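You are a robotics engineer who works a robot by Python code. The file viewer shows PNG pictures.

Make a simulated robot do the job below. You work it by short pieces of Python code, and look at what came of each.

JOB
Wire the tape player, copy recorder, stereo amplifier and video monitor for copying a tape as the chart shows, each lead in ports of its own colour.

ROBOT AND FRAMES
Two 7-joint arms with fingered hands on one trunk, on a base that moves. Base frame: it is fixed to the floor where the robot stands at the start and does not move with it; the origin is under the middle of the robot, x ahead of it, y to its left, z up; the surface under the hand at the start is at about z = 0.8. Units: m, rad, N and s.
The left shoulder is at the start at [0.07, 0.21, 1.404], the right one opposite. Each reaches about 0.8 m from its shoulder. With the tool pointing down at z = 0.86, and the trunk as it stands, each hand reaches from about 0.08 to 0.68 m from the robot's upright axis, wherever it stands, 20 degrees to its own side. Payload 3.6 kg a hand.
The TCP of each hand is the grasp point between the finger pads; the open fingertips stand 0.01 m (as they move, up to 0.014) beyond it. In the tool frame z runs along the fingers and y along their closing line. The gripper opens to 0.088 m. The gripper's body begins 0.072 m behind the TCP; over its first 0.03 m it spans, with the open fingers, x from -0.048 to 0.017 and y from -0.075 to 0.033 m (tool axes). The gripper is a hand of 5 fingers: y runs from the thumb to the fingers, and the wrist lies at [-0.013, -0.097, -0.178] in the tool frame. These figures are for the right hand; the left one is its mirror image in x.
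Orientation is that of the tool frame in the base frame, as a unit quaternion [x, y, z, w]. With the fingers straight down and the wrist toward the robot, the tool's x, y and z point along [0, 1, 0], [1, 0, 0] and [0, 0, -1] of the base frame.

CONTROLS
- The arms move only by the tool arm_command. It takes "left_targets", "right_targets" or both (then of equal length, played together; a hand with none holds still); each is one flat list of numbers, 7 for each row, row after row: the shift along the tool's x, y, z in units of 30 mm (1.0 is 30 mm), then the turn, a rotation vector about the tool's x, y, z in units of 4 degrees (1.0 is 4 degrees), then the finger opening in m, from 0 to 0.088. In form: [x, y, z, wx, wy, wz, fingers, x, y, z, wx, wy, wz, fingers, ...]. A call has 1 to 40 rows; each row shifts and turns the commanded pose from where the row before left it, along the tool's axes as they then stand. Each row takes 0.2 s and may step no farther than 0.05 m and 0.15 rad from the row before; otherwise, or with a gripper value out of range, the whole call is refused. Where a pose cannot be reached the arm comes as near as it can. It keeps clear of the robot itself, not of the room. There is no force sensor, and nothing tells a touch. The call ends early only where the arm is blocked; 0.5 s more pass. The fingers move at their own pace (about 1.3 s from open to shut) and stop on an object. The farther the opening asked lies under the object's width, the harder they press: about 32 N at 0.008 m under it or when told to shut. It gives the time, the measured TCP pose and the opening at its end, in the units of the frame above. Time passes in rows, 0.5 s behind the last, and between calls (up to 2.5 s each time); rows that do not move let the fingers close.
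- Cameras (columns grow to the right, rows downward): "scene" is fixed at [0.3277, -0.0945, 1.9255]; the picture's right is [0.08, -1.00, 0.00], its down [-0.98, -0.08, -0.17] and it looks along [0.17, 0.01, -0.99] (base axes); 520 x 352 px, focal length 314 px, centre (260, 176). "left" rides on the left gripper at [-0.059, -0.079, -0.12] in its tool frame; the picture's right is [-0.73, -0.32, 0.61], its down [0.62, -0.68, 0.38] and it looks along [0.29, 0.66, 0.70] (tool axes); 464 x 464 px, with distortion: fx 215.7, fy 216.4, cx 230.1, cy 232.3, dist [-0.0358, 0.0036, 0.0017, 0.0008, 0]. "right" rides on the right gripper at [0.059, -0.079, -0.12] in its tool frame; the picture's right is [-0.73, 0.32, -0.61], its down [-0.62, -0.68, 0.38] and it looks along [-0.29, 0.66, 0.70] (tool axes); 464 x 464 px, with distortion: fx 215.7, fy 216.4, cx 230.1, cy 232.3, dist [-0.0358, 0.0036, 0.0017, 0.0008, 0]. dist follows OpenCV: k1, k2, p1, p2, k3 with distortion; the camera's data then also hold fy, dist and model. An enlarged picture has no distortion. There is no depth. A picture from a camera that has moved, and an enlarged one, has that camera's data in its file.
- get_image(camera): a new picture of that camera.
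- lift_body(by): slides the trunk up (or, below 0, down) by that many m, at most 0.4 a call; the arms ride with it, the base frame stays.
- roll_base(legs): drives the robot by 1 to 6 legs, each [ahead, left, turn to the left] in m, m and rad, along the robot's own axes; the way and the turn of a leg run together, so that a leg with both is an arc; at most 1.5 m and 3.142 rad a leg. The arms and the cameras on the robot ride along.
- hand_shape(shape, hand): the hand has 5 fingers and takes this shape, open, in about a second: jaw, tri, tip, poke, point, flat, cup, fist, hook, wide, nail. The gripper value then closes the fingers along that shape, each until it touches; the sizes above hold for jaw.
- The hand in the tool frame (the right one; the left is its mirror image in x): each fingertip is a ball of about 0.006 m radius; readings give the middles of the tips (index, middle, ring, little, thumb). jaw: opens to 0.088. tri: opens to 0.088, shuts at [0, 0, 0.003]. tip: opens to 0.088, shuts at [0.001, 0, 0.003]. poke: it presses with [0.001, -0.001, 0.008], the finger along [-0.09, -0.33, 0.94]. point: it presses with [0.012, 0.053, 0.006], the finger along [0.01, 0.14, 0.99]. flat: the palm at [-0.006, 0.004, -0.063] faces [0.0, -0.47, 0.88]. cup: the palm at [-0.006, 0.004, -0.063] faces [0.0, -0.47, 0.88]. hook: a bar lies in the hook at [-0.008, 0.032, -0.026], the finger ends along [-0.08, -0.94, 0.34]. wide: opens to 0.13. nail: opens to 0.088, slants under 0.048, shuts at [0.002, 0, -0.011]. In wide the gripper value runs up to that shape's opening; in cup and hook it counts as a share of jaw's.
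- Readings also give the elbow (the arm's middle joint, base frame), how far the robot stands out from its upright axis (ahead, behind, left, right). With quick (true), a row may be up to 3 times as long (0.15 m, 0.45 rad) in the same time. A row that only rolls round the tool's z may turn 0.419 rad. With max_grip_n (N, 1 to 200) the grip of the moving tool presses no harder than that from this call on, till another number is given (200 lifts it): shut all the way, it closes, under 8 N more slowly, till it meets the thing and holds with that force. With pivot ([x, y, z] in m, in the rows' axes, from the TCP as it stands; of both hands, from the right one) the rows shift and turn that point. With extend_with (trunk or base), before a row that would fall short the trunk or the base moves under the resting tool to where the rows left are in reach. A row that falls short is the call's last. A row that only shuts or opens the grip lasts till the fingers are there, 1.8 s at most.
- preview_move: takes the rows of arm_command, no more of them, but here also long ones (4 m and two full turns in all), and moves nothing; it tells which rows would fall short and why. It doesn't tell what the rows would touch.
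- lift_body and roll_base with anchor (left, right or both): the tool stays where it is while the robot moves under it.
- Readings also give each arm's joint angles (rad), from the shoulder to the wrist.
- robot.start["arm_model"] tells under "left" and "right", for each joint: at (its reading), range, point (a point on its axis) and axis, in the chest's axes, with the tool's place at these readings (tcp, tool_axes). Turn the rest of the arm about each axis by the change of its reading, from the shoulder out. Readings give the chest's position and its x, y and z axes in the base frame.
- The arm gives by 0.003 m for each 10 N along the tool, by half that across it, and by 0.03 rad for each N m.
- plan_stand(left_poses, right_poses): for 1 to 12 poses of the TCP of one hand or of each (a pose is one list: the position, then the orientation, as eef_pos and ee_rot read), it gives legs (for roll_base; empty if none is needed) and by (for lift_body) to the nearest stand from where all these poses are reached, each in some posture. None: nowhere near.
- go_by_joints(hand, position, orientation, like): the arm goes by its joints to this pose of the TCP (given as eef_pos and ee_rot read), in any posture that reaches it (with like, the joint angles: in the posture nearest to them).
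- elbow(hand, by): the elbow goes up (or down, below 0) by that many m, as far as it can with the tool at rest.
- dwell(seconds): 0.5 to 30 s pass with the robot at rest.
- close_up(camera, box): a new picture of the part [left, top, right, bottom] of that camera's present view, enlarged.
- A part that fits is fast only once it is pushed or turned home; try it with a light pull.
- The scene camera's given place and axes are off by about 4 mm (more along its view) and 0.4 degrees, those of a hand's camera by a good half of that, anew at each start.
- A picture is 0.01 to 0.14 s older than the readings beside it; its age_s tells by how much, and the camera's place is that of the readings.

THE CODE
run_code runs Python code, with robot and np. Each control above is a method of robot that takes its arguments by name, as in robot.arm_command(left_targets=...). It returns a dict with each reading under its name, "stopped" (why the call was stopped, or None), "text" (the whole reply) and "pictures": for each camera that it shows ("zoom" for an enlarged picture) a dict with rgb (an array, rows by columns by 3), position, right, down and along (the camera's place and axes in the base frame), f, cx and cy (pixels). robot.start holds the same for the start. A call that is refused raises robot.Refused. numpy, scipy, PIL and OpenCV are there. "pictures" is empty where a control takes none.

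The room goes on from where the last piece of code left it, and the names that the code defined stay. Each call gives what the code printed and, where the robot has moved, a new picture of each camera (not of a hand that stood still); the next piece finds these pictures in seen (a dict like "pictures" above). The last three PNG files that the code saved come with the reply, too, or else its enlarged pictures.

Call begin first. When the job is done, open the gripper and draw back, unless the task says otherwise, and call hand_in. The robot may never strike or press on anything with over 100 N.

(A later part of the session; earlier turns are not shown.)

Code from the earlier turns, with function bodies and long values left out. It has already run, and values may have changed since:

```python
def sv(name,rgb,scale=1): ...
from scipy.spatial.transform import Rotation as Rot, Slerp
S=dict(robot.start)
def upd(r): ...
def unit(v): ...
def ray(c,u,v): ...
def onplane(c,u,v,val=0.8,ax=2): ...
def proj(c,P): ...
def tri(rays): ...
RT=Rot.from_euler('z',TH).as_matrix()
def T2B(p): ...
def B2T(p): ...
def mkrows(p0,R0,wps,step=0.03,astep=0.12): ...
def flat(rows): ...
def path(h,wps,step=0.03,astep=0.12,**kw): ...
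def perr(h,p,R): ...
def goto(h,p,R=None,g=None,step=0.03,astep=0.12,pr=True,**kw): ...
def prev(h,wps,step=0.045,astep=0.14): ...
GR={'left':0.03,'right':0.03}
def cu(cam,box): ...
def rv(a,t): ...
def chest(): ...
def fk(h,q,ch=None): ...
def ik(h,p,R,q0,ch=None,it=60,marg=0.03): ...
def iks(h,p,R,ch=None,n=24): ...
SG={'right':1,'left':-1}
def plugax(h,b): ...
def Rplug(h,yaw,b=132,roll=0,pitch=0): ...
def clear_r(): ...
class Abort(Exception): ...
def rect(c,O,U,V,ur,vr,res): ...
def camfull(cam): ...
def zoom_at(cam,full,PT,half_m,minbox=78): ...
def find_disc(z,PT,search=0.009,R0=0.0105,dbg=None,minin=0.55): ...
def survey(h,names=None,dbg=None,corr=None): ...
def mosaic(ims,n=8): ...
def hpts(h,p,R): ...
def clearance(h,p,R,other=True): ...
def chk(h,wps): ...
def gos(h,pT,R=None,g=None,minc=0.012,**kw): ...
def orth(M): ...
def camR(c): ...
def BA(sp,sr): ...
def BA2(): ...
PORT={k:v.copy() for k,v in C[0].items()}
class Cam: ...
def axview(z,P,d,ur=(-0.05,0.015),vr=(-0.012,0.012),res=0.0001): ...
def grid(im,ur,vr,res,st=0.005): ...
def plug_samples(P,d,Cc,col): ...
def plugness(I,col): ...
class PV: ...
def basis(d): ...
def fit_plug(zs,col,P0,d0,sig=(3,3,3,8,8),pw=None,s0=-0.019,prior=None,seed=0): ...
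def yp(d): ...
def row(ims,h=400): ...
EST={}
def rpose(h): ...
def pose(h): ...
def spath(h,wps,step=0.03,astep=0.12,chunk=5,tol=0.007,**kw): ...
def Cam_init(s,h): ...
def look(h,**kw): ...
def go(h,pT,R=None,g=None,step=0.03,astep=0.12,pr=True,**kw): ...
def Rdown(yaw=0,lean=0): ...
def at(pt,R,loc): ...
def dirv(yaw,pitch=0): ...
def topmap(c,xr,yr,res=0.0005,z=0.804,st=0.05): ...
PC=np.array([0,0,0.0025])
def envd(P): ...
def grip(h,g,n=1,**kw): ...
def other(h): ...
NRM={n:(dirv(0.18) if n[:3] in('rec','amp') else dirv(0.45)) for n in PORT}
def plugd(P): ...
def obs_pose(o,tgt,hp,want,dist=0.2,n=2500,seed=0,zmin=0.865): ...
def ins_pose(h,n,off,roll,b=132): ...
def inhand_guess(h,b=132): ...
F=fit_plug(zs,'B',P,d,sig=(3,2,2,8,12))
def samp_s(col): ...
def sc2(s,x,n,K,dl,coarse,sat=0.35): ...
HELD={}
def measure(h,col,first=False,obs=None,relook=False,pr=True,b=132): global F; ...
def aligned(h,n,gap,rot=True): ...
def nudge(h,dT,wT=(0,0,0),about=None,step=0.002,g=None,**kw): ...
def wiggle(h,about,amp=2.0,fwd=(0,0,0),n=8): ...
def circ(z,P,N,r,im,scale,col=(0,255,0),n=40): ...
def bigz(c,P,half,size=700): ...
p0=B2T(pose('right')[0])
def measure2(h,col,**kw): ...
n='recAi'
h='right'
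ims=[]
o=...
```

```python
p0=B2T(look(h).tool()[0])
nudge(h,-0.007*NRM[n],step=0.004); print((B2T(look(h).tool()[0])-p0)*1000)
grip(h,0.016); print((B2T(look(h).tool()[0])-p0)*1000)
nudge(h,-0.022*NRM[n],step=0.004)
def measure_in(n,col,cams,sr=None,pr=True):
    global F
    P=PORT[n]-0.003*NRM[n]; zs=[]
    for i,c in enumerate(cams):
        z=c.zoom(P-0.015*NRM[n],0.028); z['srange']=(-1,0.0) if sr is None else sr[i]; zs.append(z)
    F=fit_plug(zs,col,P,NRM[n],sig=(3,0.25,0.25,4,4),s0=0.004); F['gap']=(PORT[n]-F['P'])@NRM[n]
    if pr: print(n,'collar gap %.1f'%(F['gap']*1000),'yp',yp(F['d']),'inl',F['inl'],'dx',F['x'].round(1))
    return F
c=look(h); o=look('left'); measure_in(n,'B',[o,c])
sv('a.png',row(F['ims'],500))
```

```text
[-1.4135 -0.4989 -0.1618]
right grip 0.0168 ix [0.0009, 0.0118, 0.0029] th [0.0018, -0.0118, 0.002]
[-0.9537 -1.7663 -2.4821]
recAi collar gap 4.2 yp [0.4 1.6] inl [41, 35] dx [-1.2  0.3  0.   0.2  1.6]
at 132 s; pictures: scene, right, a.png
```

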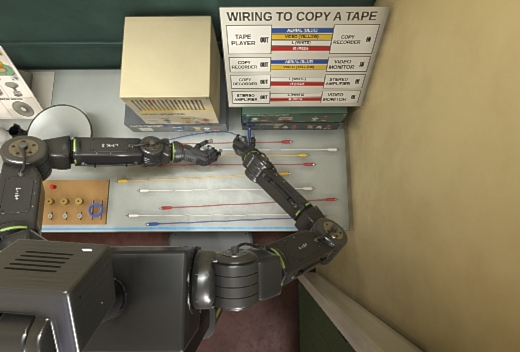

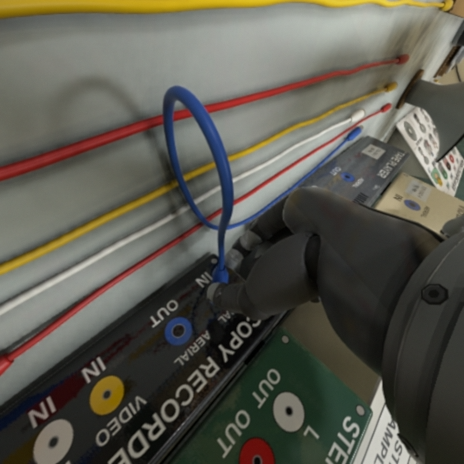

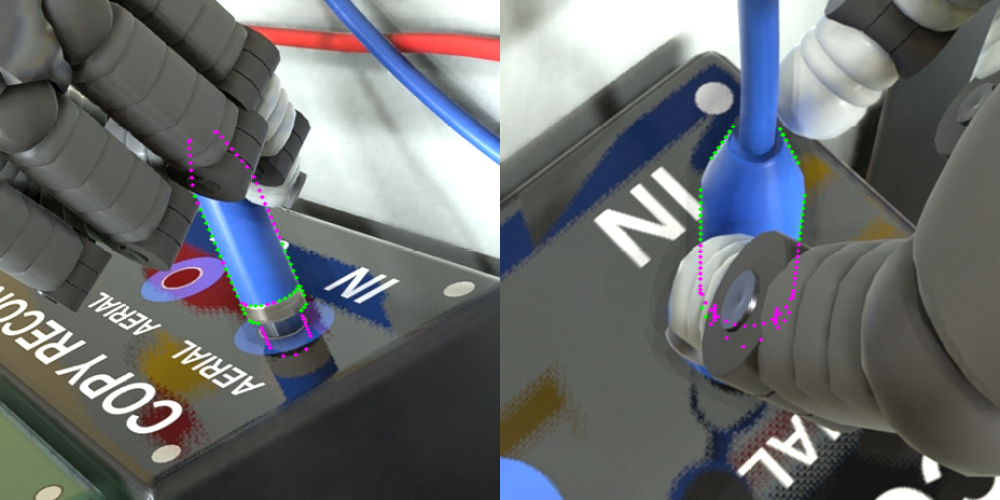

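```python
Fi=dict(F); R=Rplug(h,0.2,roll=25)
def centre(h,G,R,g,tol=0.0005,it=3):
    for k in range(it):
        go(h,at(G,R,PC),R,g=g,step=0.004,pr=False); c=look(h,maxn=4); e=B2T(c.tool()[0]+c.tool()[1]@PC)-G
        if np.linalg.norm(e)<tol: break
    print('centre err',(e*1000).round(2)); return c
c=centre(h,Fi['P']-0.0345*Fi['d'],R,0.016)
grip(h,0.0,max_grip_n=20); p0=B2T(look(h).tool()[0]); ims=[]
def st():
    c=look(h,maxn=4); o=look('left',maxn=4); measure_in(n,'B',[o],sr=[(-0.024,0)]); print('   tool',((B2T(c.tool()[0])-p0)*1000).round(1),'chest',B2T(S['chest position']),S[h+'_fingertips'][0],S[h+'_fingertips'][4],S[h+'_gripper_width'],'shift',((c.o-c.o0)*1000).round(1))
    ims.append(bigz(o,PORT[n]-[0.014,0,0],0.028)[1]); return c
st()
for s_ in(0.008,0.005,0.005):
    nudge(h,s_*(NRM[n]+[0,0,-0.15]),step=0.004); c=st()
    if F['gap']<0.001: break
sv('a.png',row(ims+[c.zoom(PORT[n]-[0.03,0,0],0.025)['rgb']],330))
```

```text
centre err [ 0.71  0.61 -0.34]
right grip 0.0046 ix [0.0013, 0.0085, 0.0034] th [0.0001, -0.0064, 0.0023]
recAi collar gap 4.2 yp [-0.2  1.6] inl [41] dx [-1.2  0.1 -0.1 -0.3  1.6]
   tool [-0.3  0.   0.1] chest [0.1548 0.1425 1.2963] [0.0013, 0.0085, 0.0034] [0.0001, -0.0064, 0.0023] 0.0046 shift [-0.1 -0.2 -0.8]
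recAi collar gap 4.1 yp [-1.3  3.8] inl [41] dx [-1.1  0.  -0.3 -1.5  3.8]
   tool [ 1.4  0.1 -1.8] chest [0.1521 0.1432 1.2969] [0.0007, 0.0081, 0.0028] [0.0006, -0.0057, 0.0015] 0.0046 shift [-0.2 -1.  -0.2]
recAi collar gap 4.2 yp [-5.6 -8.9] inl [23] dx [-1.3 -0.   0.1 -5.7 -9. ]
   tool [12.2 -0.8 -3.1] chest [0.1562 0.1425 1.2976] [0.001, 0.0072, 0.0025] [0.0028, -0.005, 0.0034] 0.0 shift [-0.5 -0.1  1. ]
recAi collar gap 4.5 yp [-7.4 -8.7] inl [20] dx [-1.6 -0.1  0.1 -7.6 -8.9]
   tool [17.2 -1.1 -4.6] chest [0.1567 0.1424 1.2976] [0.0008, 0.0045, 0.0023] [0.0056, -0.0019, 0.0015] 0.0022 shift [-0.7 -0.7  0.1]
at 139 s; pictures: scene, right, a.png
```

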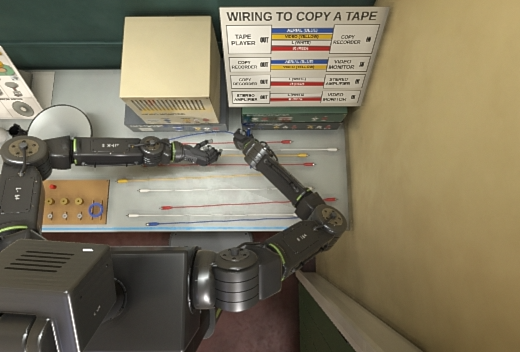

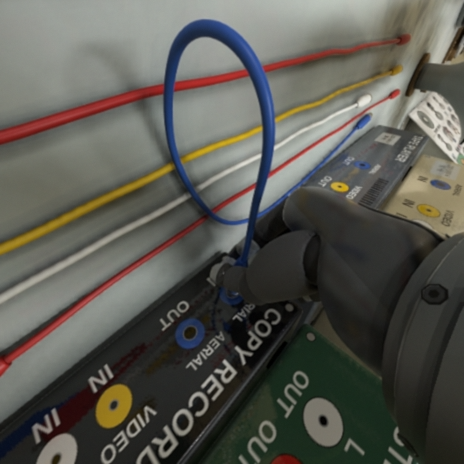

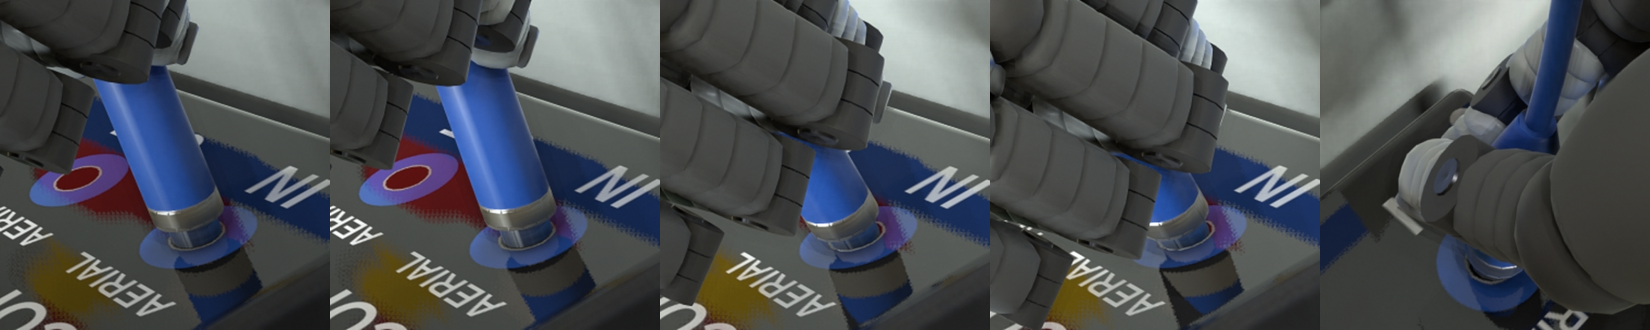

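```python
ims=[]
grip(h,0.022); c=st()
nudge(h,-0.014*NRM[n]+[0,0.001,0.004],step=0.004); c=st()
sv('a.png',row(ims+[c.zoom(PORT[n]-[0.03,0,0],0.025)['rgb']],400))
```

```text
right grip 0.0219 ix [0.0011, 0.0162, 0.0025] th [0.0003, -0.0175, 0.0025]
recAi collar gap 4.5 yp [-2.2 -6.7] inl [15] dx [-1.5 -0.   0.  -2.3 -6.7]
   tool [17.8  0.2 -3.3] chest [0.1564 0.1418 1.2983] [0.0011, 0.0162, 0.0025] [0.0003, -0.0175, 0.0025] 0.0219 shift [-0.2 -0.7 -0.1]
recAi collar gap 4.4 yp [-1.1 -5.8] inl [38] dx [-1.4 -0.   0.1 -1.3 -5.9]
   tool [3.2 1.1 1.1] chest [0.1563 0.1418 1.2983] [0.0011, 0.0162, 0.0025] [0.0003, -0.0175, 0.0025] 0.0214 shift [-0.2  0.2  0.3]
at 141 s; pictures: scene, right, a.png
```

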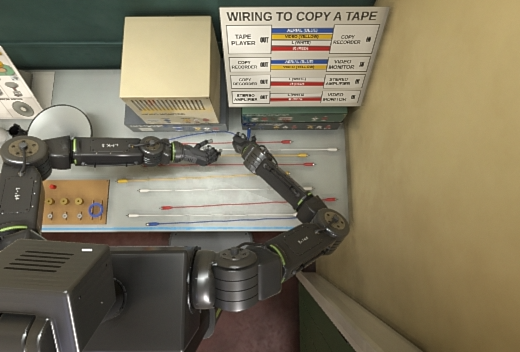

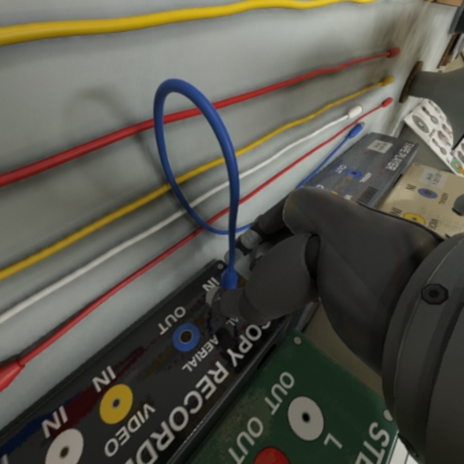

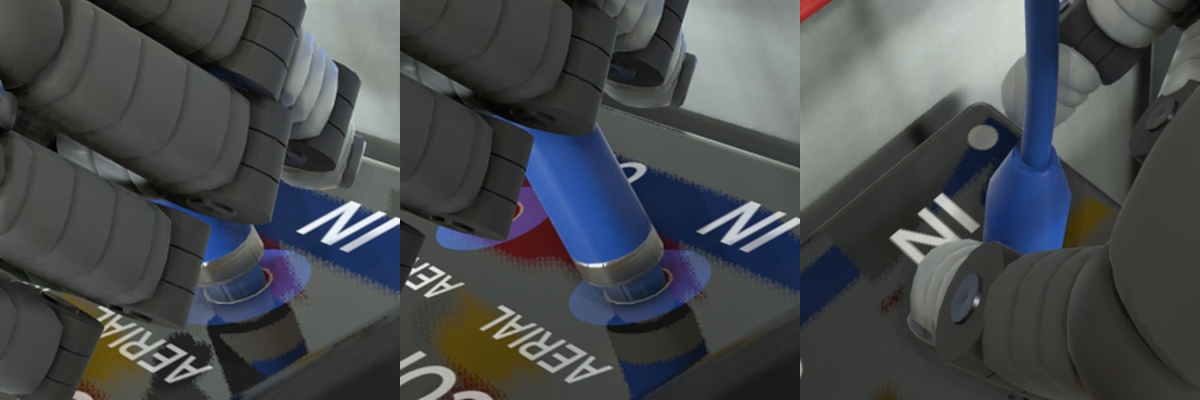

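```python
ims=[]
c=look(h); o=look('left'); measure_in(n,'B',[o,c],sr=[(-0.024,0),(-1,-0.02)]); Fi=dict(F)
y_,p_=yp(Fi['d']); R=Rplug(h,y_,roll=25,pitch=-p_)
c=centre(h,Fi['P']-0.024*Fi['d'],R,0.02)
grip(h,0.0,max_grip_n=18)
piv=PORT[n]+0.004*NRM[n]
nudge(h,[0,0,0],[0,p_,0.2-y_],about=piv); p0=B2T(look(h).tool()[0]); st()
nudge(h,0.007*NRM[n],step=0.004); st()
wiggle(h,piv,3.0); st()
wiggle(h,piv,3.0,fwd=0.003*NRM[n]); c=st()
sv('a.png',row(ims+[c.zoom(PORT[n]-[0.03,0,0],0.025)['rgb']],330))
```

```text
recAi collar gap 4.9 yp [-3.1 -6.2] inl [34, 25] dx [-1.9  0.3  0.3 -3.3 -6.2]
centre err [0.5  0.09 0.71]
right grip 0.0053 ix [0.0006, 0.0071, 0.0031] th [0.0003, -0.0093, 0.0017]
recAi collar gap 5.4 yp [4.7 3.2] inl [34] dx [-2.4  0.  -0.2  4.5  3.2]
   tool [-0.2 -0.   0. ] chest [0.1567 0.1421 1.2964] [0.0008, 0.0077, 0.0033] [0.0, -0.0109, 0.0022] 0.0036 shift [-0.8 -0.5 -1.1]
recAi collar gap 5.4 yp [4.7 6.8] inl [30] dx [-2.4  0.1 -0.3  4.6  6.9]
   tool [ 3.4 -0.   0.2] chest [0.1539 0.1427 1.2979] [0.0008, 0.0069, 0.0038] [0.0024, -0.0087, 0.0023] 0.0051 shift [-0.2  0.2  0.6]
recAi collar gap 5.8 yp [ 7.4 10.9] inl [20] dx [-2.9  0.1 -0.5  7.2 11.2]
   tool [6.1 0.3 1.1] chest [0.1553 0.1433 1.2965] [0.0013, 0.0051, 0.0026] [-0.0023, -0.0057, 0.0021] 0.0015 shift [-0.2 -0.1 -0.1]
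recAi collar gap 5.8 yp [ 9.8 12.5] inl [24] dx [-2.9  0.1 -0.7  9.7 12.9]
   tool [8.6 1.  1.6] chest [0.1548 0.1434 1.2965] [0.0016, 0.0035, 0.0025] [-0.0012, -0.003, 0.0026] 0.0 shift [-0.3 -0.   0.8]
at 152 s; pictures: scene, right, a.png
```

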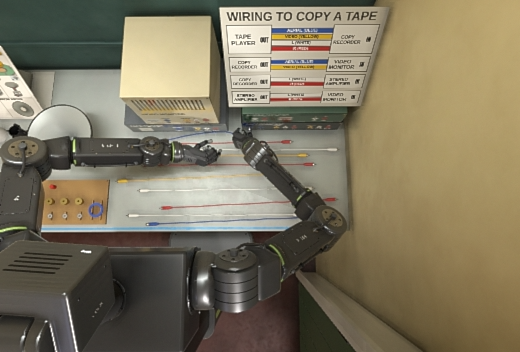

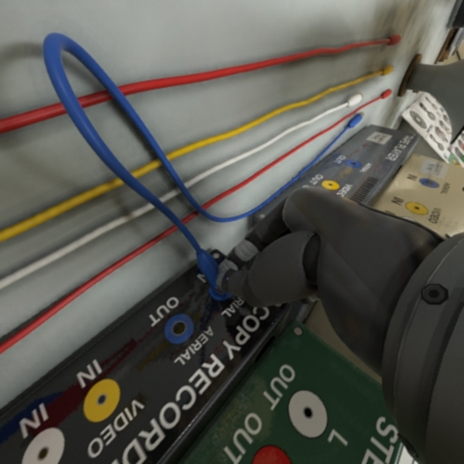

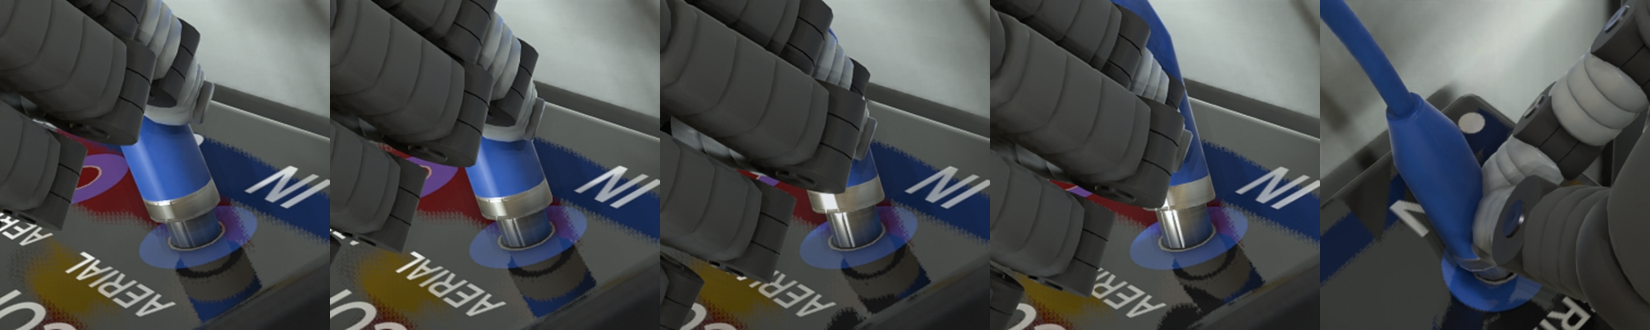

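```python
grip(h,0.024)
nudge(h,[-0.02,0,0.03],step=0.006)
gos('left',[0.55,0.14,0.96],Rplug('left',-30,roll=15))
gos('right',[0.55,-0.08,0.95],Rdown(0,10),g=0.012)
ob=None
c=look('right'); pt,Rt=c.tool(); o=look('left'); pT=B2T(pt); RtT=RT.T@Rt; print(RtT.T@(B2T(o.o)-pT), proj(o.img(),pt))
sv('a.png',o.zoom(pT+RtT@[0,0,-0.03],0.07)['rgb'])
```

```text
right grip 0.0265 ix [0.0003, 0.0183, 0.0024] th [-0.0005, -0.0193, 0.0021]
left at [0.55  0.141 0.96 ] q [ 1.49  0.59 -2.2   2.19  0.15 -0.52 -0.06] elb [0.48 0.51 1.26]
right at [ 0.552 -0.079  0.95 ] q [-0.34  0.42 -0.09  2.4   0.07 -1.2   0.4 ] elb [ 0.16 -0.19  1.02]
[ 0.3423 -0.0667 -0.0771] [166.924  225.8991]
at 162 s; pictures: scene, right, left, a.png
```

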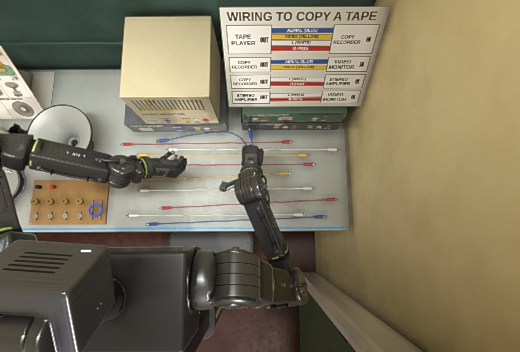

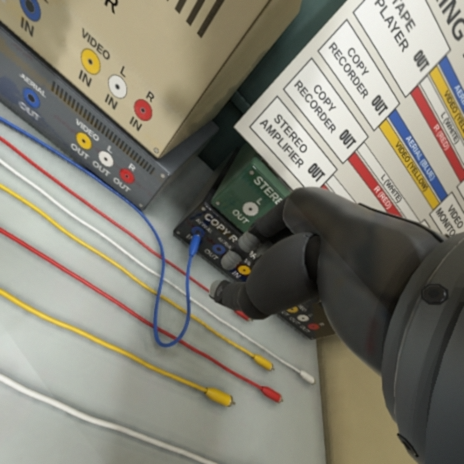

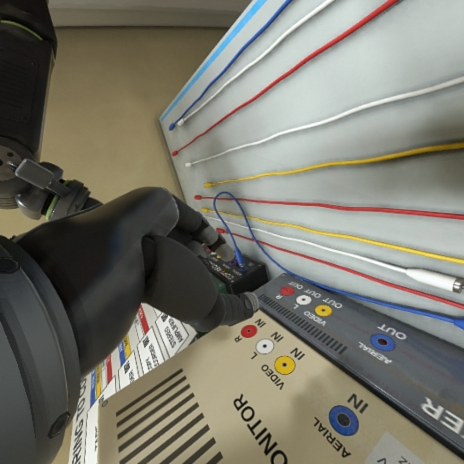

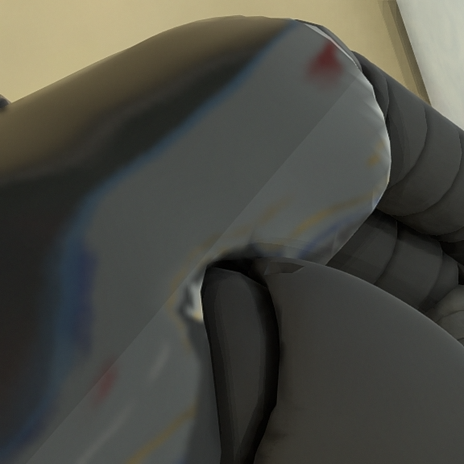

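```python
ob=obs_pose('left',pT+RtT@[0,0,-0.015],pose('right'),[0.0,-1,-0.05],dist=0.24,n=4000,zmin=0.85); print(B2T(ob[1]),np.round(ob[3],2),ob[4])
gos('left',B2T(ob[1]),ob[2])
ims=[]
for sh in('tip','tri','jaw'):
    upd(robot.hand_shape(shape=sh,hand='right')); grip('right',0.010)
    c=look('right',maxn=3); pt,Rt=c.tool(); o=look('left',maxn=3); pT=B2T(pt); RtT=RT.T@Rt
    z=o.zoom(pT+RtT@[0,0,-0.02],0.045); ur=(-0.04,0.045); vr=(-0.075,0.015)
    ims.append(grid(rect(z,pT,RtT[:,1],RtT[:,2],ur,vr,0.00017),ur,vr,0.00017,0.01))
print(RtT.T@(B2T(o.o)-pT))
sv('a.png',np.hstack(ims))
```

```text
[0.6249 0.0127 0.9637] [-27.07  -2.12 -10.59   0.22 191.65 162.48] [ 0.0169 -0.9995 -0.025 ]
left at [0.628 0.01  0.962] q [ 1.13  0.35 -1.81  1.69 -0.07 -0.25  0.06] elb [0.49 0.44 1.16]
right grip 0.011 ix [0.0013, 0.0103, 0.0033] th [-0.001, -0.0121, 0.002]
right grip 0.0098 ix [0.0061, 0.0064, 0.0009] th [0.0004, -0.0012, -0.0014]
right grip 0.0099 ix [0.0053, 0.0116, 0.0029] th [-0.0002, -0.012, 0.0033]
[ 0.2191 -0.001  -0.0213]
at 173 s; pictures: scene, left, a.png
```

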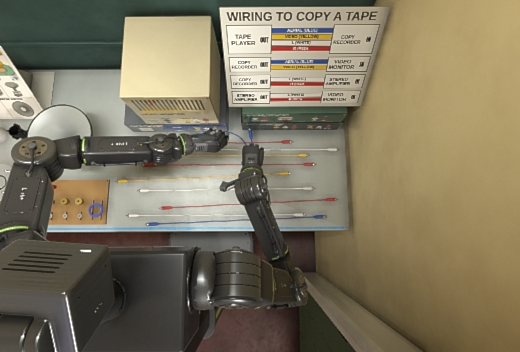

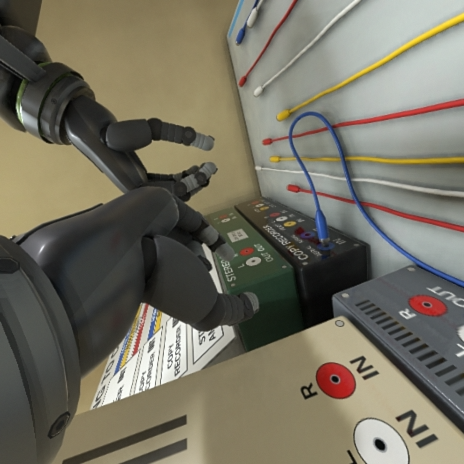

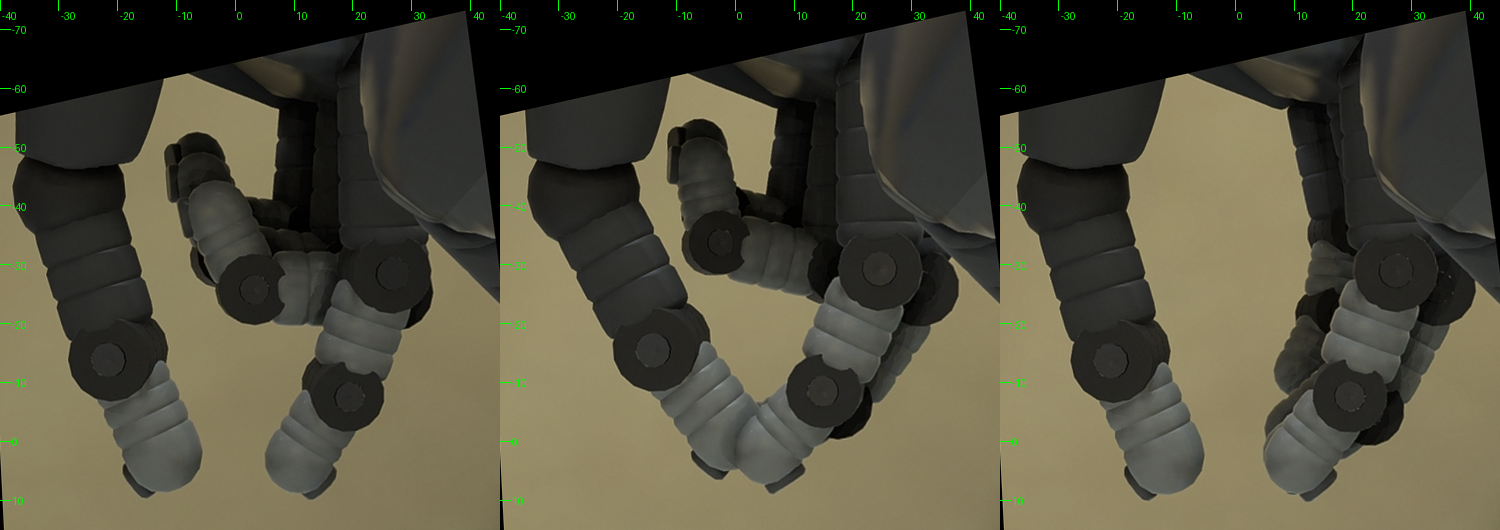

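```python
h='right'; n='recAi'
gos('left',[0.55,0.14,0.96],Rplug('left',-30,roll=15))
upd(robot.hand_shape(shape='tri',hand='right')); grip(h,0.028); print(S['right_fingertips'])
B3=116; R3=Rplug(h,0.2,b=B3,roll=28); PC3=np.array([0,0.0005,0.0025])
G=PORT[n]-0.028*NRM[n]; up3=-B2T(R3@plugax(h,B3)[1])
gos(h,at(G+0.035*up3-[0.01,0,0],R3,PC3),R3)
hp=(T2B(at(G,R3,PC3)),R3); print(clearance(h,*hp))
ob=obs_pose('left',PORT[n]-[0.012,0,0],hp,[0.3,-0.88,-0.35]); print(B2T(ob[1]),np.round(ob[3],2),ob[4])
gos('left',B2T(ob[1]),ob[2])
c=look(h); o=look('left'); 
def measure_in(n,col,cams,sr=None,pr=True,d0=None,sig=(3,0.3,0.3,7,7)):
    global F
    d0=NRM[n] if d0 is None else d0; P=PORT[n]-0.003*d0; zs=[]
    for i,c in enumerate(cams):
        z=c.zoom(P-0.015*d0,0.028); z['srange']=(-1,0.0) if sr is None else sr[i]; zs.append(z)
    F=fit_plug(zs,col,P,d0,sig=sig,s0=0.004); F['gap']=(PORT[n]-F['P'])@NRM[n]
    if pr: print(n,'collar gap %.1f'%(F['gap']*1000),'yp',yp(F['d']),'inl',F['inl'],'dx',F['x'].round(1))
    return F
measure_in(n,'B',[o,c]); sv('a.png',row(F['ims'],450))
```

```text
left at [0.55  0.145 0.96 ] q [ 1.5   0.6  -2.21  2.2   0.14 -0.52 -0.04] elb [0.49 0.51 1.26]
right grip 0.0255 ix [0.0069, 0.0211, 0.0051] th [0.0, -0.019, 0.0038]
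[[0.0069, 0.0211, 0.0051], [-0.0075, 0.02, 0.0031], [-0.0208, -0.0061, -0.0475], [-0.0315, -0.007, -0.0521], [0.0, -0.019, 0.0038]]
right at [ 0.645 -0.061  0.872] q [ 0.28  0.93 -0.99  1.88  0.02 -0.47 -0.84] elb [ 0.3 -0.3  1.1]
(0.03254885710363332, 'table:ix1')
[0.624  0.0046 0.9329] [-53.48   8.77 -19.09   0.26 318.98 257.49] [ 0.2785 -0.8907 -0.3593]
Traceback (most recent call last):
  File "code43", line 10, in <module>
    gos('left',B2T(ob[1]),ob[2])
    ~~~^^^^^^^^^^^^^^^^^^^^^^^^^
  File "code14", line 35, in gos
    if c[0]<minc: raise Abort('clearance %s'%(c,))
                  ^^^^^^^^^^^^^^^^^^^^^^^^^^^^^^^^
Abort: clearance (0.002309081006479521, 'other hand')
at 184 s; pictures: scene, right, left
```

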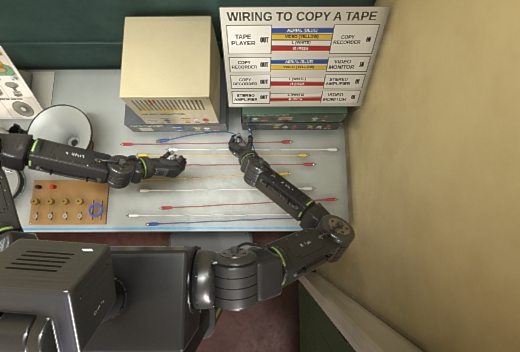

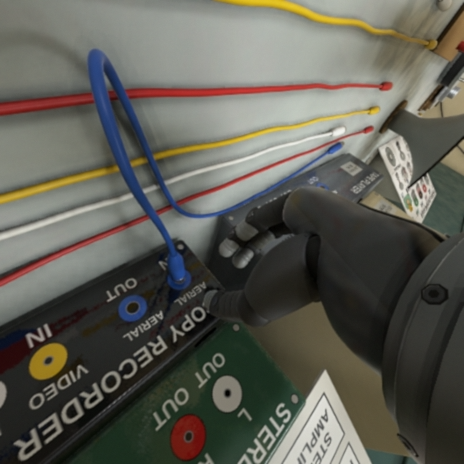

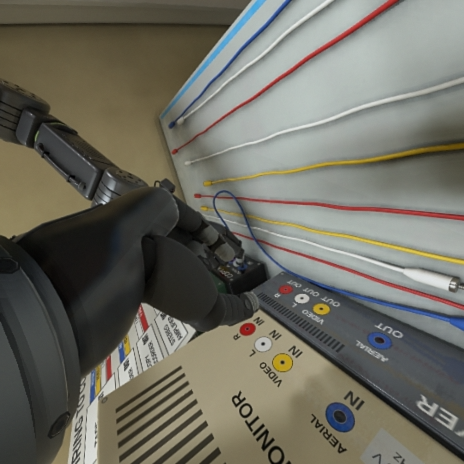

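```python
gos('left',B2T(ob[1])+[-0.005,0.035,0.005],ob[2])
def measure_in(n,col,cams,sr=None,pr=True,d0=None,sig=(3,0.3,0.3,7,7)):
    global F
    d0=NRM[n] if d0 is None else d0; P=PORT[n]-0.003*d0; zs=[]
    for i,c in enumerate(cams):
        z=c.zoom(P-0.015*d0,0.028); z['srange']=(-1,0.0) if sr is None else sr[i]; zs.append(z)
    F=fit_plug(zs,col,P,d0,sig=sig,s0=0.004); F['gap']=(PORT[n]-F['P'])@NRM[n]
    if pr: print(n,'collar gap %.1f'%(F['gap']*1000),'yp',yp(F['d']),'inl',F['inl'],'dx',F['x'].round(1))
    return F
c=look(h); o=look('left'); measure_in(n,'B',[o,c]); ims=list(F['ims'])
def centre(h,G,R,g,tol=0.0005,it=3,pc=None):
    pc=PC if pc is None else pc
    for k in range(it):
        go(h,at(G,R,pc),R,g=g,step=0.008,pr=False); c=look(h,maxn=4); e=B2T(c.tool()[0]+c.tool()[1]@pc)-G
        if np.linalg.norm(e)<tol: break
    print('centre err',(e*1000).round(2)); return c
c=centre(h,G,R3,0.026,pc=PC3); ims.append(c.zoom(PORT[n]-[0.025,0,0],0.03)['rgb']); ims.append(look('left').zoom(PORT[n]-[0.025,0,0],0.035)['rgb'])
sv('a.png',row(ims,400))
```

```text
left at [0.616 0.041 0.938] q [ 1.18  0.42 -1.91  1.57 -0.15  0.2  -0.22] elb [0.49 0.46 1.18]
recAi collar gap 6.9 yp [9.3 1. ] inl [43, 54] dx [-4.  -0.7  0.1  9.2  1. ]
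centre err [ 0.04 -0.   -0.27]
at 187 s; pictures: scene, right, left, a.png
```

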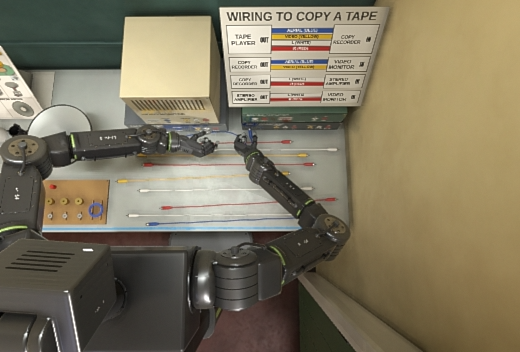

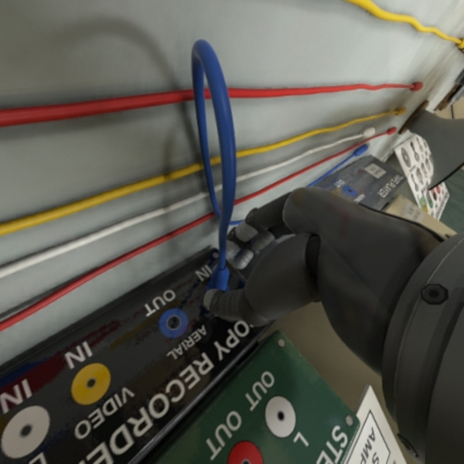

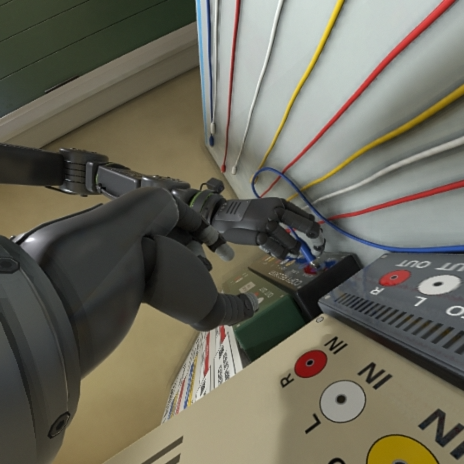

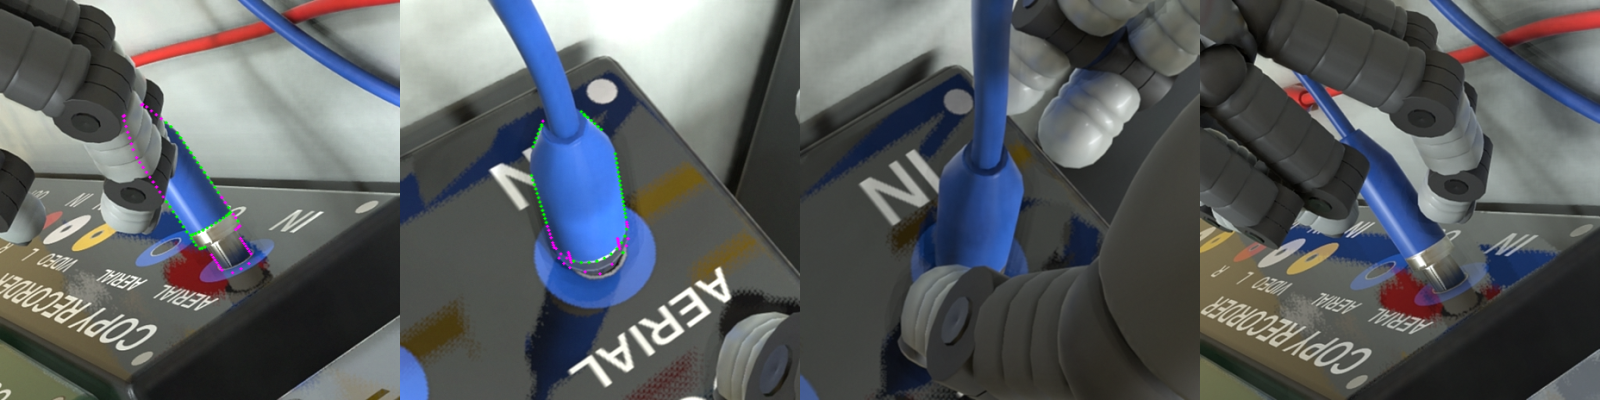

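```python
grip(h,0.0,max_grip_n=8); print(S['right_fingertips'])
grip(h,0.0,max_grip_n=25); print(S['right_fingertips'])
p,R=look(h).tool(); d=B2T(R@plugax(h,B3)[0]); HELD[h]=(PC3+0.021*plugax(h,B3)[0],plugax(h,B3)[0])
o=measure2(h,'B')
sv('a.png',row(F['ims'],500))
```

```text
right grip 0.0024 ix [0.0083, 0.006, 0.0033] th [0.0004, -0.0113, 0.0031]
[[0.0083, 0.006, 0.0033], [-0.006, 0.0065, 0.0034], [-0.0206, -0.0057, -0.0492], [-0.03, -0.0075, -0.0534], [0.0004, -0.0113, 0.0031]]
right grip 0.0 ix [0.0064, 0.0047, 0.0036] th [-0.0018, -0.0095, 0.0024]
[[0.0064, 0.0047, 0.0036], [-0.0049, 0.0059, 0.0025], [-0.0197, -0.0062, -0.0532], [-0.0303, -0.0061, -0.0572], [-0.0018, -0.0095, 0.0024]]
tip gap -0.8  lat y 0.00 z -0.00 | collar gap 8.1 yp [7.9 4.9] inl [40, 26] dx [ 0.8 -4.2 -1.6  1.5  0.7] hold 19.3 w 0.0 n 4 4
at 191 s; pictures: scene, right, a.png
```

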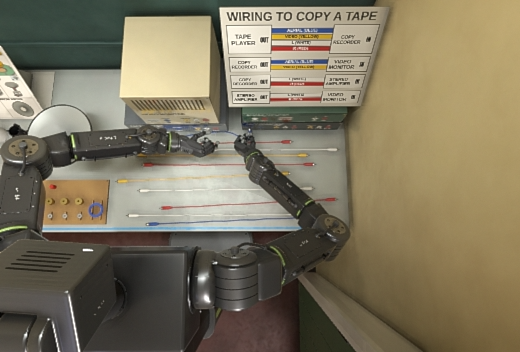

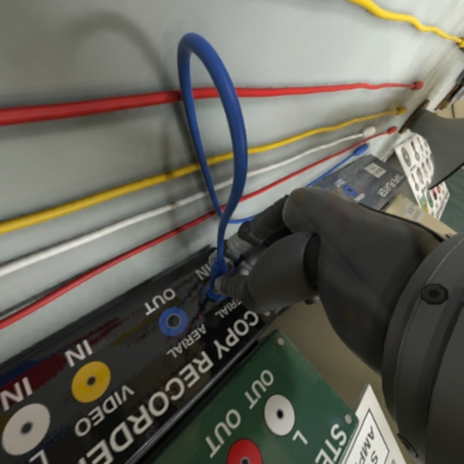

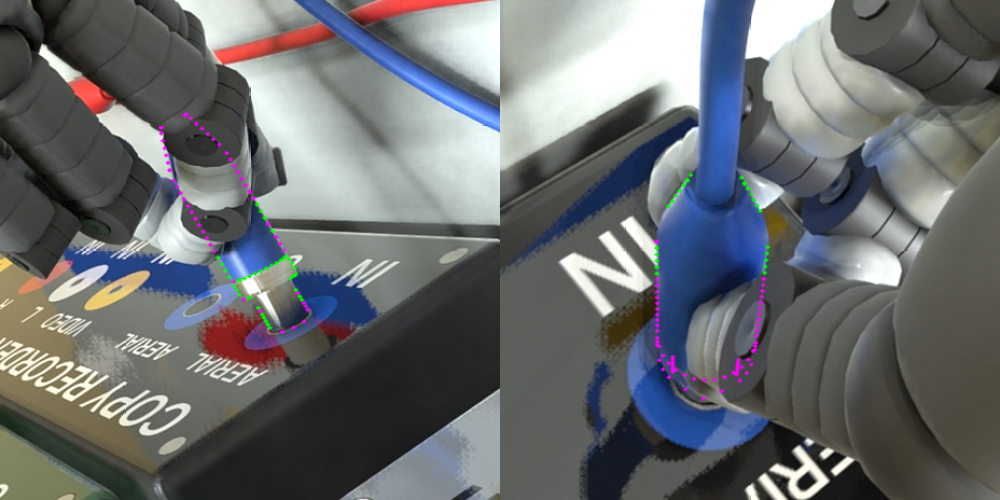

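```python
def contacts(h):
    Pl,dl=HELD[h]; print('axis in tool',(Pl*1000).round(1),dl.round(3),'b',np.degrees(np.arctan2(dl[2],SG[h]*dl[0])).round(1))
    a=unit(np.array([0,1,0])-dl*dl[1]); b=np.cross(dl,a)
    for nm,i in(('ix',0),('mid',1),('th',4)):
        v=np.array(S[h+'_fingertips'][i])-Pl; print('  ',nm,'s %.1f  y %.1f  n %.1f  r %.1f'%(v@dl*1000,v@a*1000,v@b*1000,np.hypot(v@a,v@b)*1000))
contacts(h); print(S['right_fingertips'])
```

```text
axis in tool [-7.3  0.5 20.9] [-0.558  0.085  0.826] b 124.0
   ix s -21.6  y 6.1  n -1.7  r 6.3
   mid s -16.1  y 6.8  n 8.3  r 10.7
   th s -19.2  y -8.4  n 5.8  r 10.1
[[0.0064, 0.0047, 0.0036], [-0.0049, 0.0059, 0.0025], [-0.0197, -0.0062, -0.0532], [-0.0303, -0.0061, -0.0572], [-0.0018, -0.0095, 0.0024]]
at 191 s; pictures: none, as the robot has not moved
```

```python
grip(h,0.0,max_grip_n=8); o=measure2(h,'B')
p,R=aligned(h,n,0.008,rot=True); go(h,B2T(p),R,step=0.003,pr=False); o=measure2(h,'B'); contacts(h)
if F['lat']<0.0015:
    p,R=aligned(h,n,0.002,rot=False); go(h,B2T(p),R,step=0.003,pr=False); o=measure2(h,'B'); contacts(h)
sv('a.png',row(F['ims'],450))
```

```text
right grip 0.0 ix [0.0054, 0.0065, 0.0052] th [0.0001, -0.011, 0.0035]
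tip gap -1.3  lat y -0.14 z -0.00 | collar gap 7.6 yp [9.3 6.5] inl [36, 23] dx [ 0.   0.   0.   0.1 -0.2] hold 19.7 w 0.0 n 4 4
tip gap -0.9  lat y 0.29 z 0.23 | collar gap 8.1 yp [3.  1.4] inl [39, 22] dx [ 0.  -0.   0.1  0.1 -0.2] hold 19.3 w 0.0 n 4 4
axis in tool [-7.9 -0.1 21.1] [-0.622  0.116  0.775] b 128.8
   ix s -21.2  y 9.4  n -2.7  r 9.8
   mid s -16.9  y 2.3  n 13.7  r 13.9
   th s -21.2  y -7.4  n 4.9  r 8.8
tip gap -2.5  lat y 0.33 z 0.26 | collar gap 6.5 yp [2.  1.4] inl [33, 24] dx [ 0.1  0.  -0.  -0.   0. ] hold 17.9 w 0.0 n 4 4
axis in tool [-6.9 -0.4 20.1] [-0.618  0.101  0.78 ] b 128.4
   ix s -19.8  y 9.2  n -2.8  r 9.6
   mid s -15.5  y 2.2  n 13.7  r 13.9
   th s -19.7  y -7.6  n 4.9  r 9.0
at 194 s; pictures: scene, right, a.png
```

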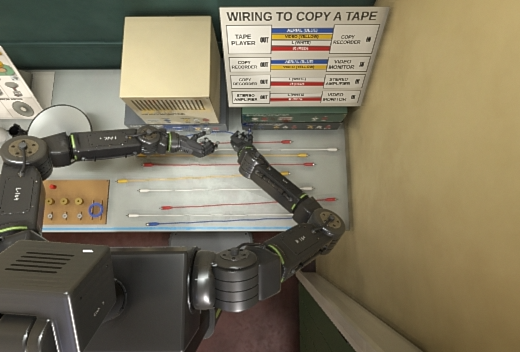

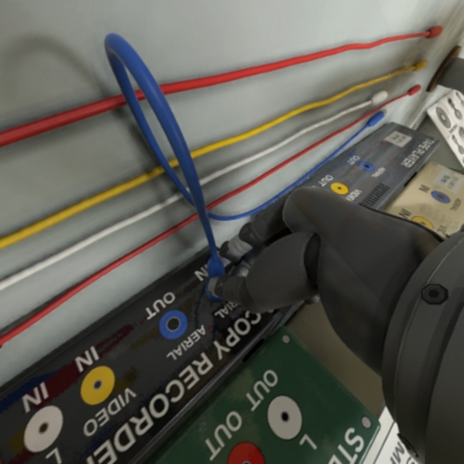

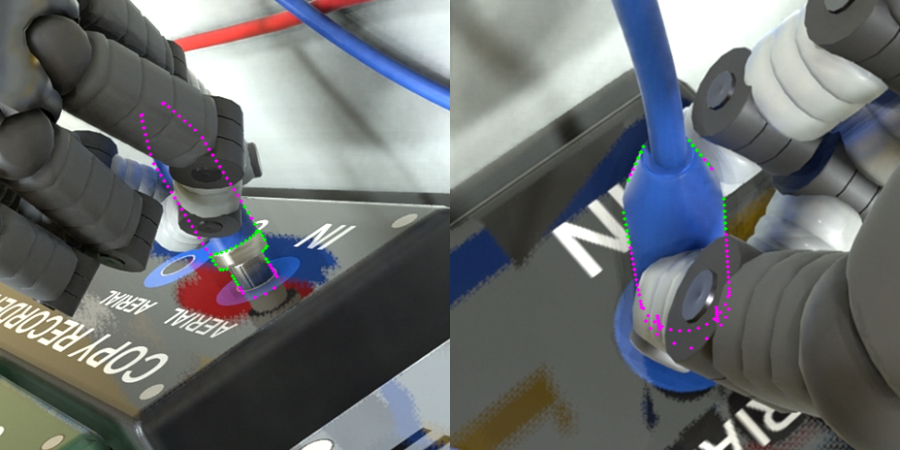

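```python
def twist(h,n,angs,fwd,astep=0.08):
    p,R=pose(h); c=T2B(PORT[n]); N=T2B(NRM[n]); W=[]; seq=[]; a0=0
    for a in angs:
        k=int(np.ceil(abs(np.radians(a-a0))/astep)); seq+=list(np.linspace(a0,a,k+1)[1:]); a0=a
    for i,a in enumerate(seq):
        M=Rot.from_rotvec(N*np.radians(a)).as_matrix(); W.append((c+M@(p-c)+N*fwd*min(1,(i+1)/(0.6*len(seq))),M@R,GR[h]))
    EST.pop(h,None); return upd(robot.arm_command(**{h+'_targets':flat(mkrows(p,R,W,0.02,0.14))}))
grip(h,0.0,max_grip_n=14)
twist(h,n,[-14,14,0],0.004); o=measure2(h,'B'); contacts(h); print(B2T(S['chest position']),S['robot x, y, heading'])
sv('a.png',row(F['ims'],450))
```

```text
right grip 0.0 ix [0.0072, 0.007, 0.0052] th [-0.0007, -0.0085, 0.0027]
tip gap -5.0  lat y 0.25 z 0.21 | collar gap 4.0 yp [1.  2.1] inl [26, 25] dx [-0. -0. -0. -0.  0.] hold 16.6 w 0.0 n 4 4
axis in tool [-6.  -0.3 19. ] [-0.621  0.085  0.779] b 128.6
   ix s -19.1  y 8.5  n -3.0  r 9.1
   mid s -15.1  y -1.5  n 15.7  r 15.8
   th s -17.5  y -7.3  n 3.8  r 8.3
[0.1549 0.1424 1.2947] [0.145, 0.1565, 0.092]
at 198 s; pictures: scene, right, a.png
```

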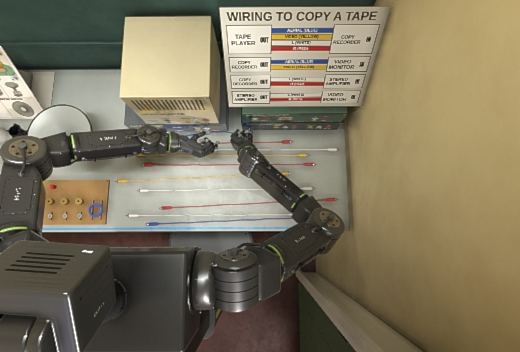

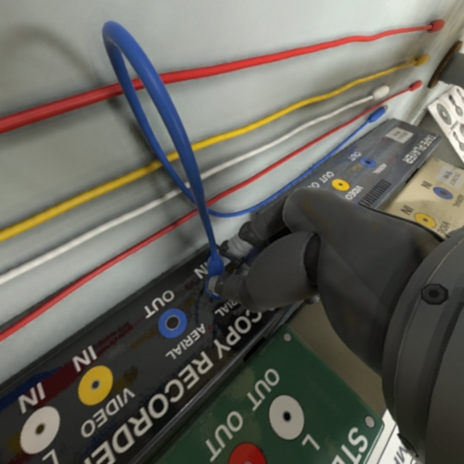

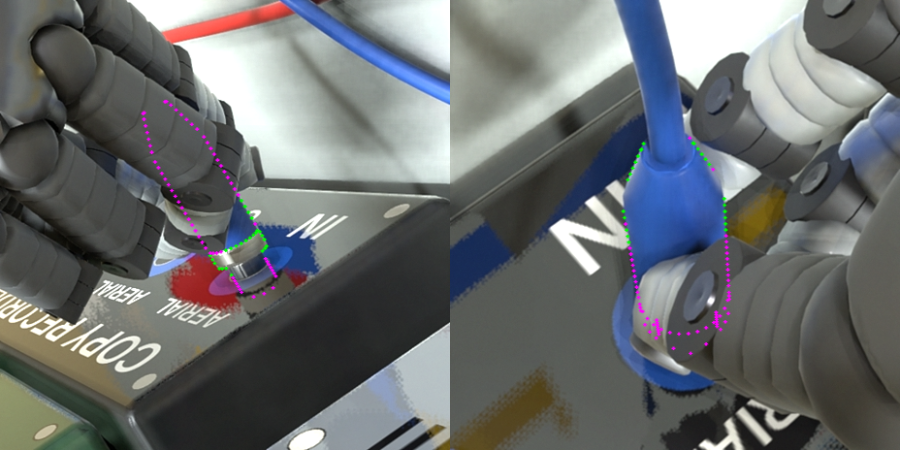

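```python
grip(h,0.0,max_grip_n=20)
twist(h,n,[-14,14,0],0.005); o=measure2(h,'B'); contacts(h); print(B2T(S['chest position']),S['robot x, y, heading'])
sv('a.png',row(F['ims']+[bigz(o,PORT[n]-[0.005,0,0],0.018)[1]],450))
```

```text
right grip 0.0 ix [0.0087, 0.0066, 0.0055] th [0.0016, -0.0082, 0.003]
tip gap -9.1  lat y 0.20 z 0.13 | collar gap -0.1 yp [0.4 0.6] inl [20, 27] dx [ 0.  -0.  -0.  -0.1  0.1] hold 15.9 w 0.0 n 4 4
axis in tool [-5.3 -0.3 18.5] [-0.602  0.086  0.794] b 127.2
   ix s -19.1  y 8.2  n -3.2  r 8.8
   mid s -16.2  y -5.1  n 15.5  r 16.3
   th s -17.2  y -7.5  n 4.9  r 9.0
[0.1533 0.1438 1.2948] [0.145, 0.1565, 0.092]
at 202 s; pictures: scene, right, a.png
```

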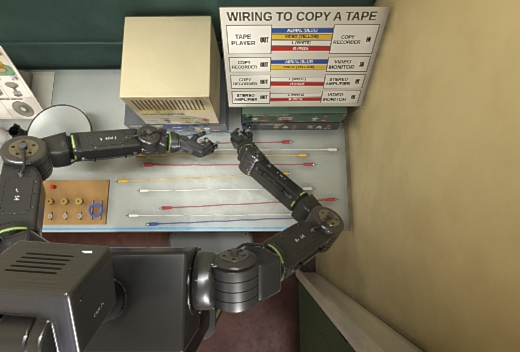

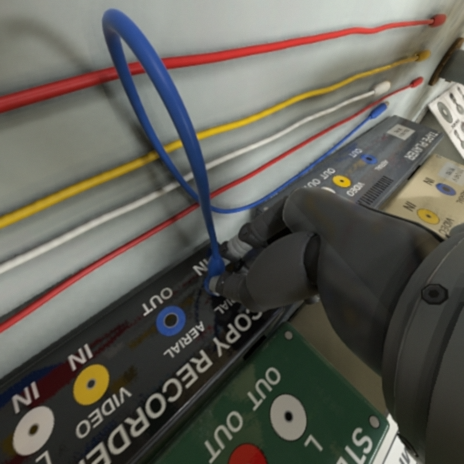

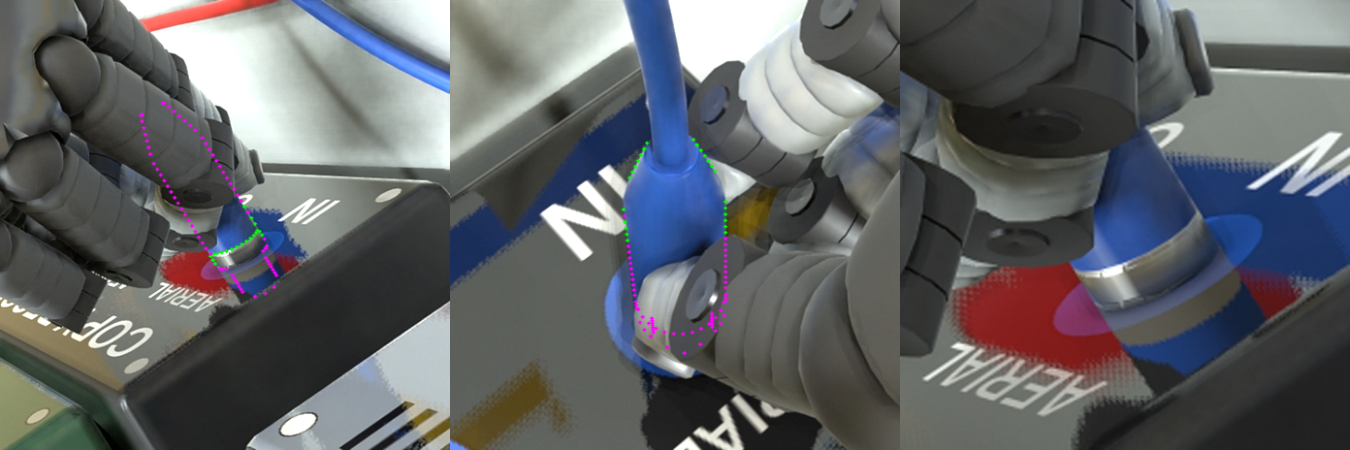

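```python
p0=B2T(look(h).tool()[0]); grip(h,0.0,max_grip_n=14)
for k in (0.006,0.003):
    nudge(h,-k*NRM[n],step=0.004); o=measure(h,'B'); print('  tool',((B2T(pose(h)[0])-p0)*1000).round(1),B2T(S['chest position']))
nudge(h,0.002*NRM[n]); grip(h,0.024)
print('  tool',((B2T(look(h).tool()[0])-p0)*1000).round(1))
nudge(h,-0.012*NRM[n]+0.025*up3,step=0.006)
c=look(h); o=look('left'); measure_in(n,'B',[o,c]); sv('a.png',row(F['ims'],450))
```

```text
right grip 0.0 ix [0.0092, 0.0062, 0.0047] th [0.0008, -0.0093, 0.0024]
tip gap -9.0  lat y 0.30 z 0.07 | collar gap 0.0 yp [0.7 0.3] inl [23, 25] dx [ 1.2  0.1  0.5  0.2 -0.3] hold 17.1 w 0.0 n 4 4
  tool [-1.4 -0.1 -0.5] [0.1566 0.1417 1.2967]
tip gap -9.0  lat y 0.62 z 0.19 | collar gap 0.0 yp [2.5 0.4] inl [26, 26] dx [ 1.1  0.4  0.   1.7 -0. ] hold 18.1 w 0.0 n 4 4
  tool [-2.5 -1.  -0.5] [0.1572 0.143  1.2958]
right grip 0.026 ix [0.007, 0.0183, 0.0029] th [0.0007, -0.0192, 0.0014]
  tool [-3.9 -0.9 -0.2]
recAi collar gap 0.1 yp [ 2.2 -0.2] inl [31, 49] dx [ 2.9 -0.   0.   2.  -0.2]
at 208 s; pictures: scene, right, a.png
```

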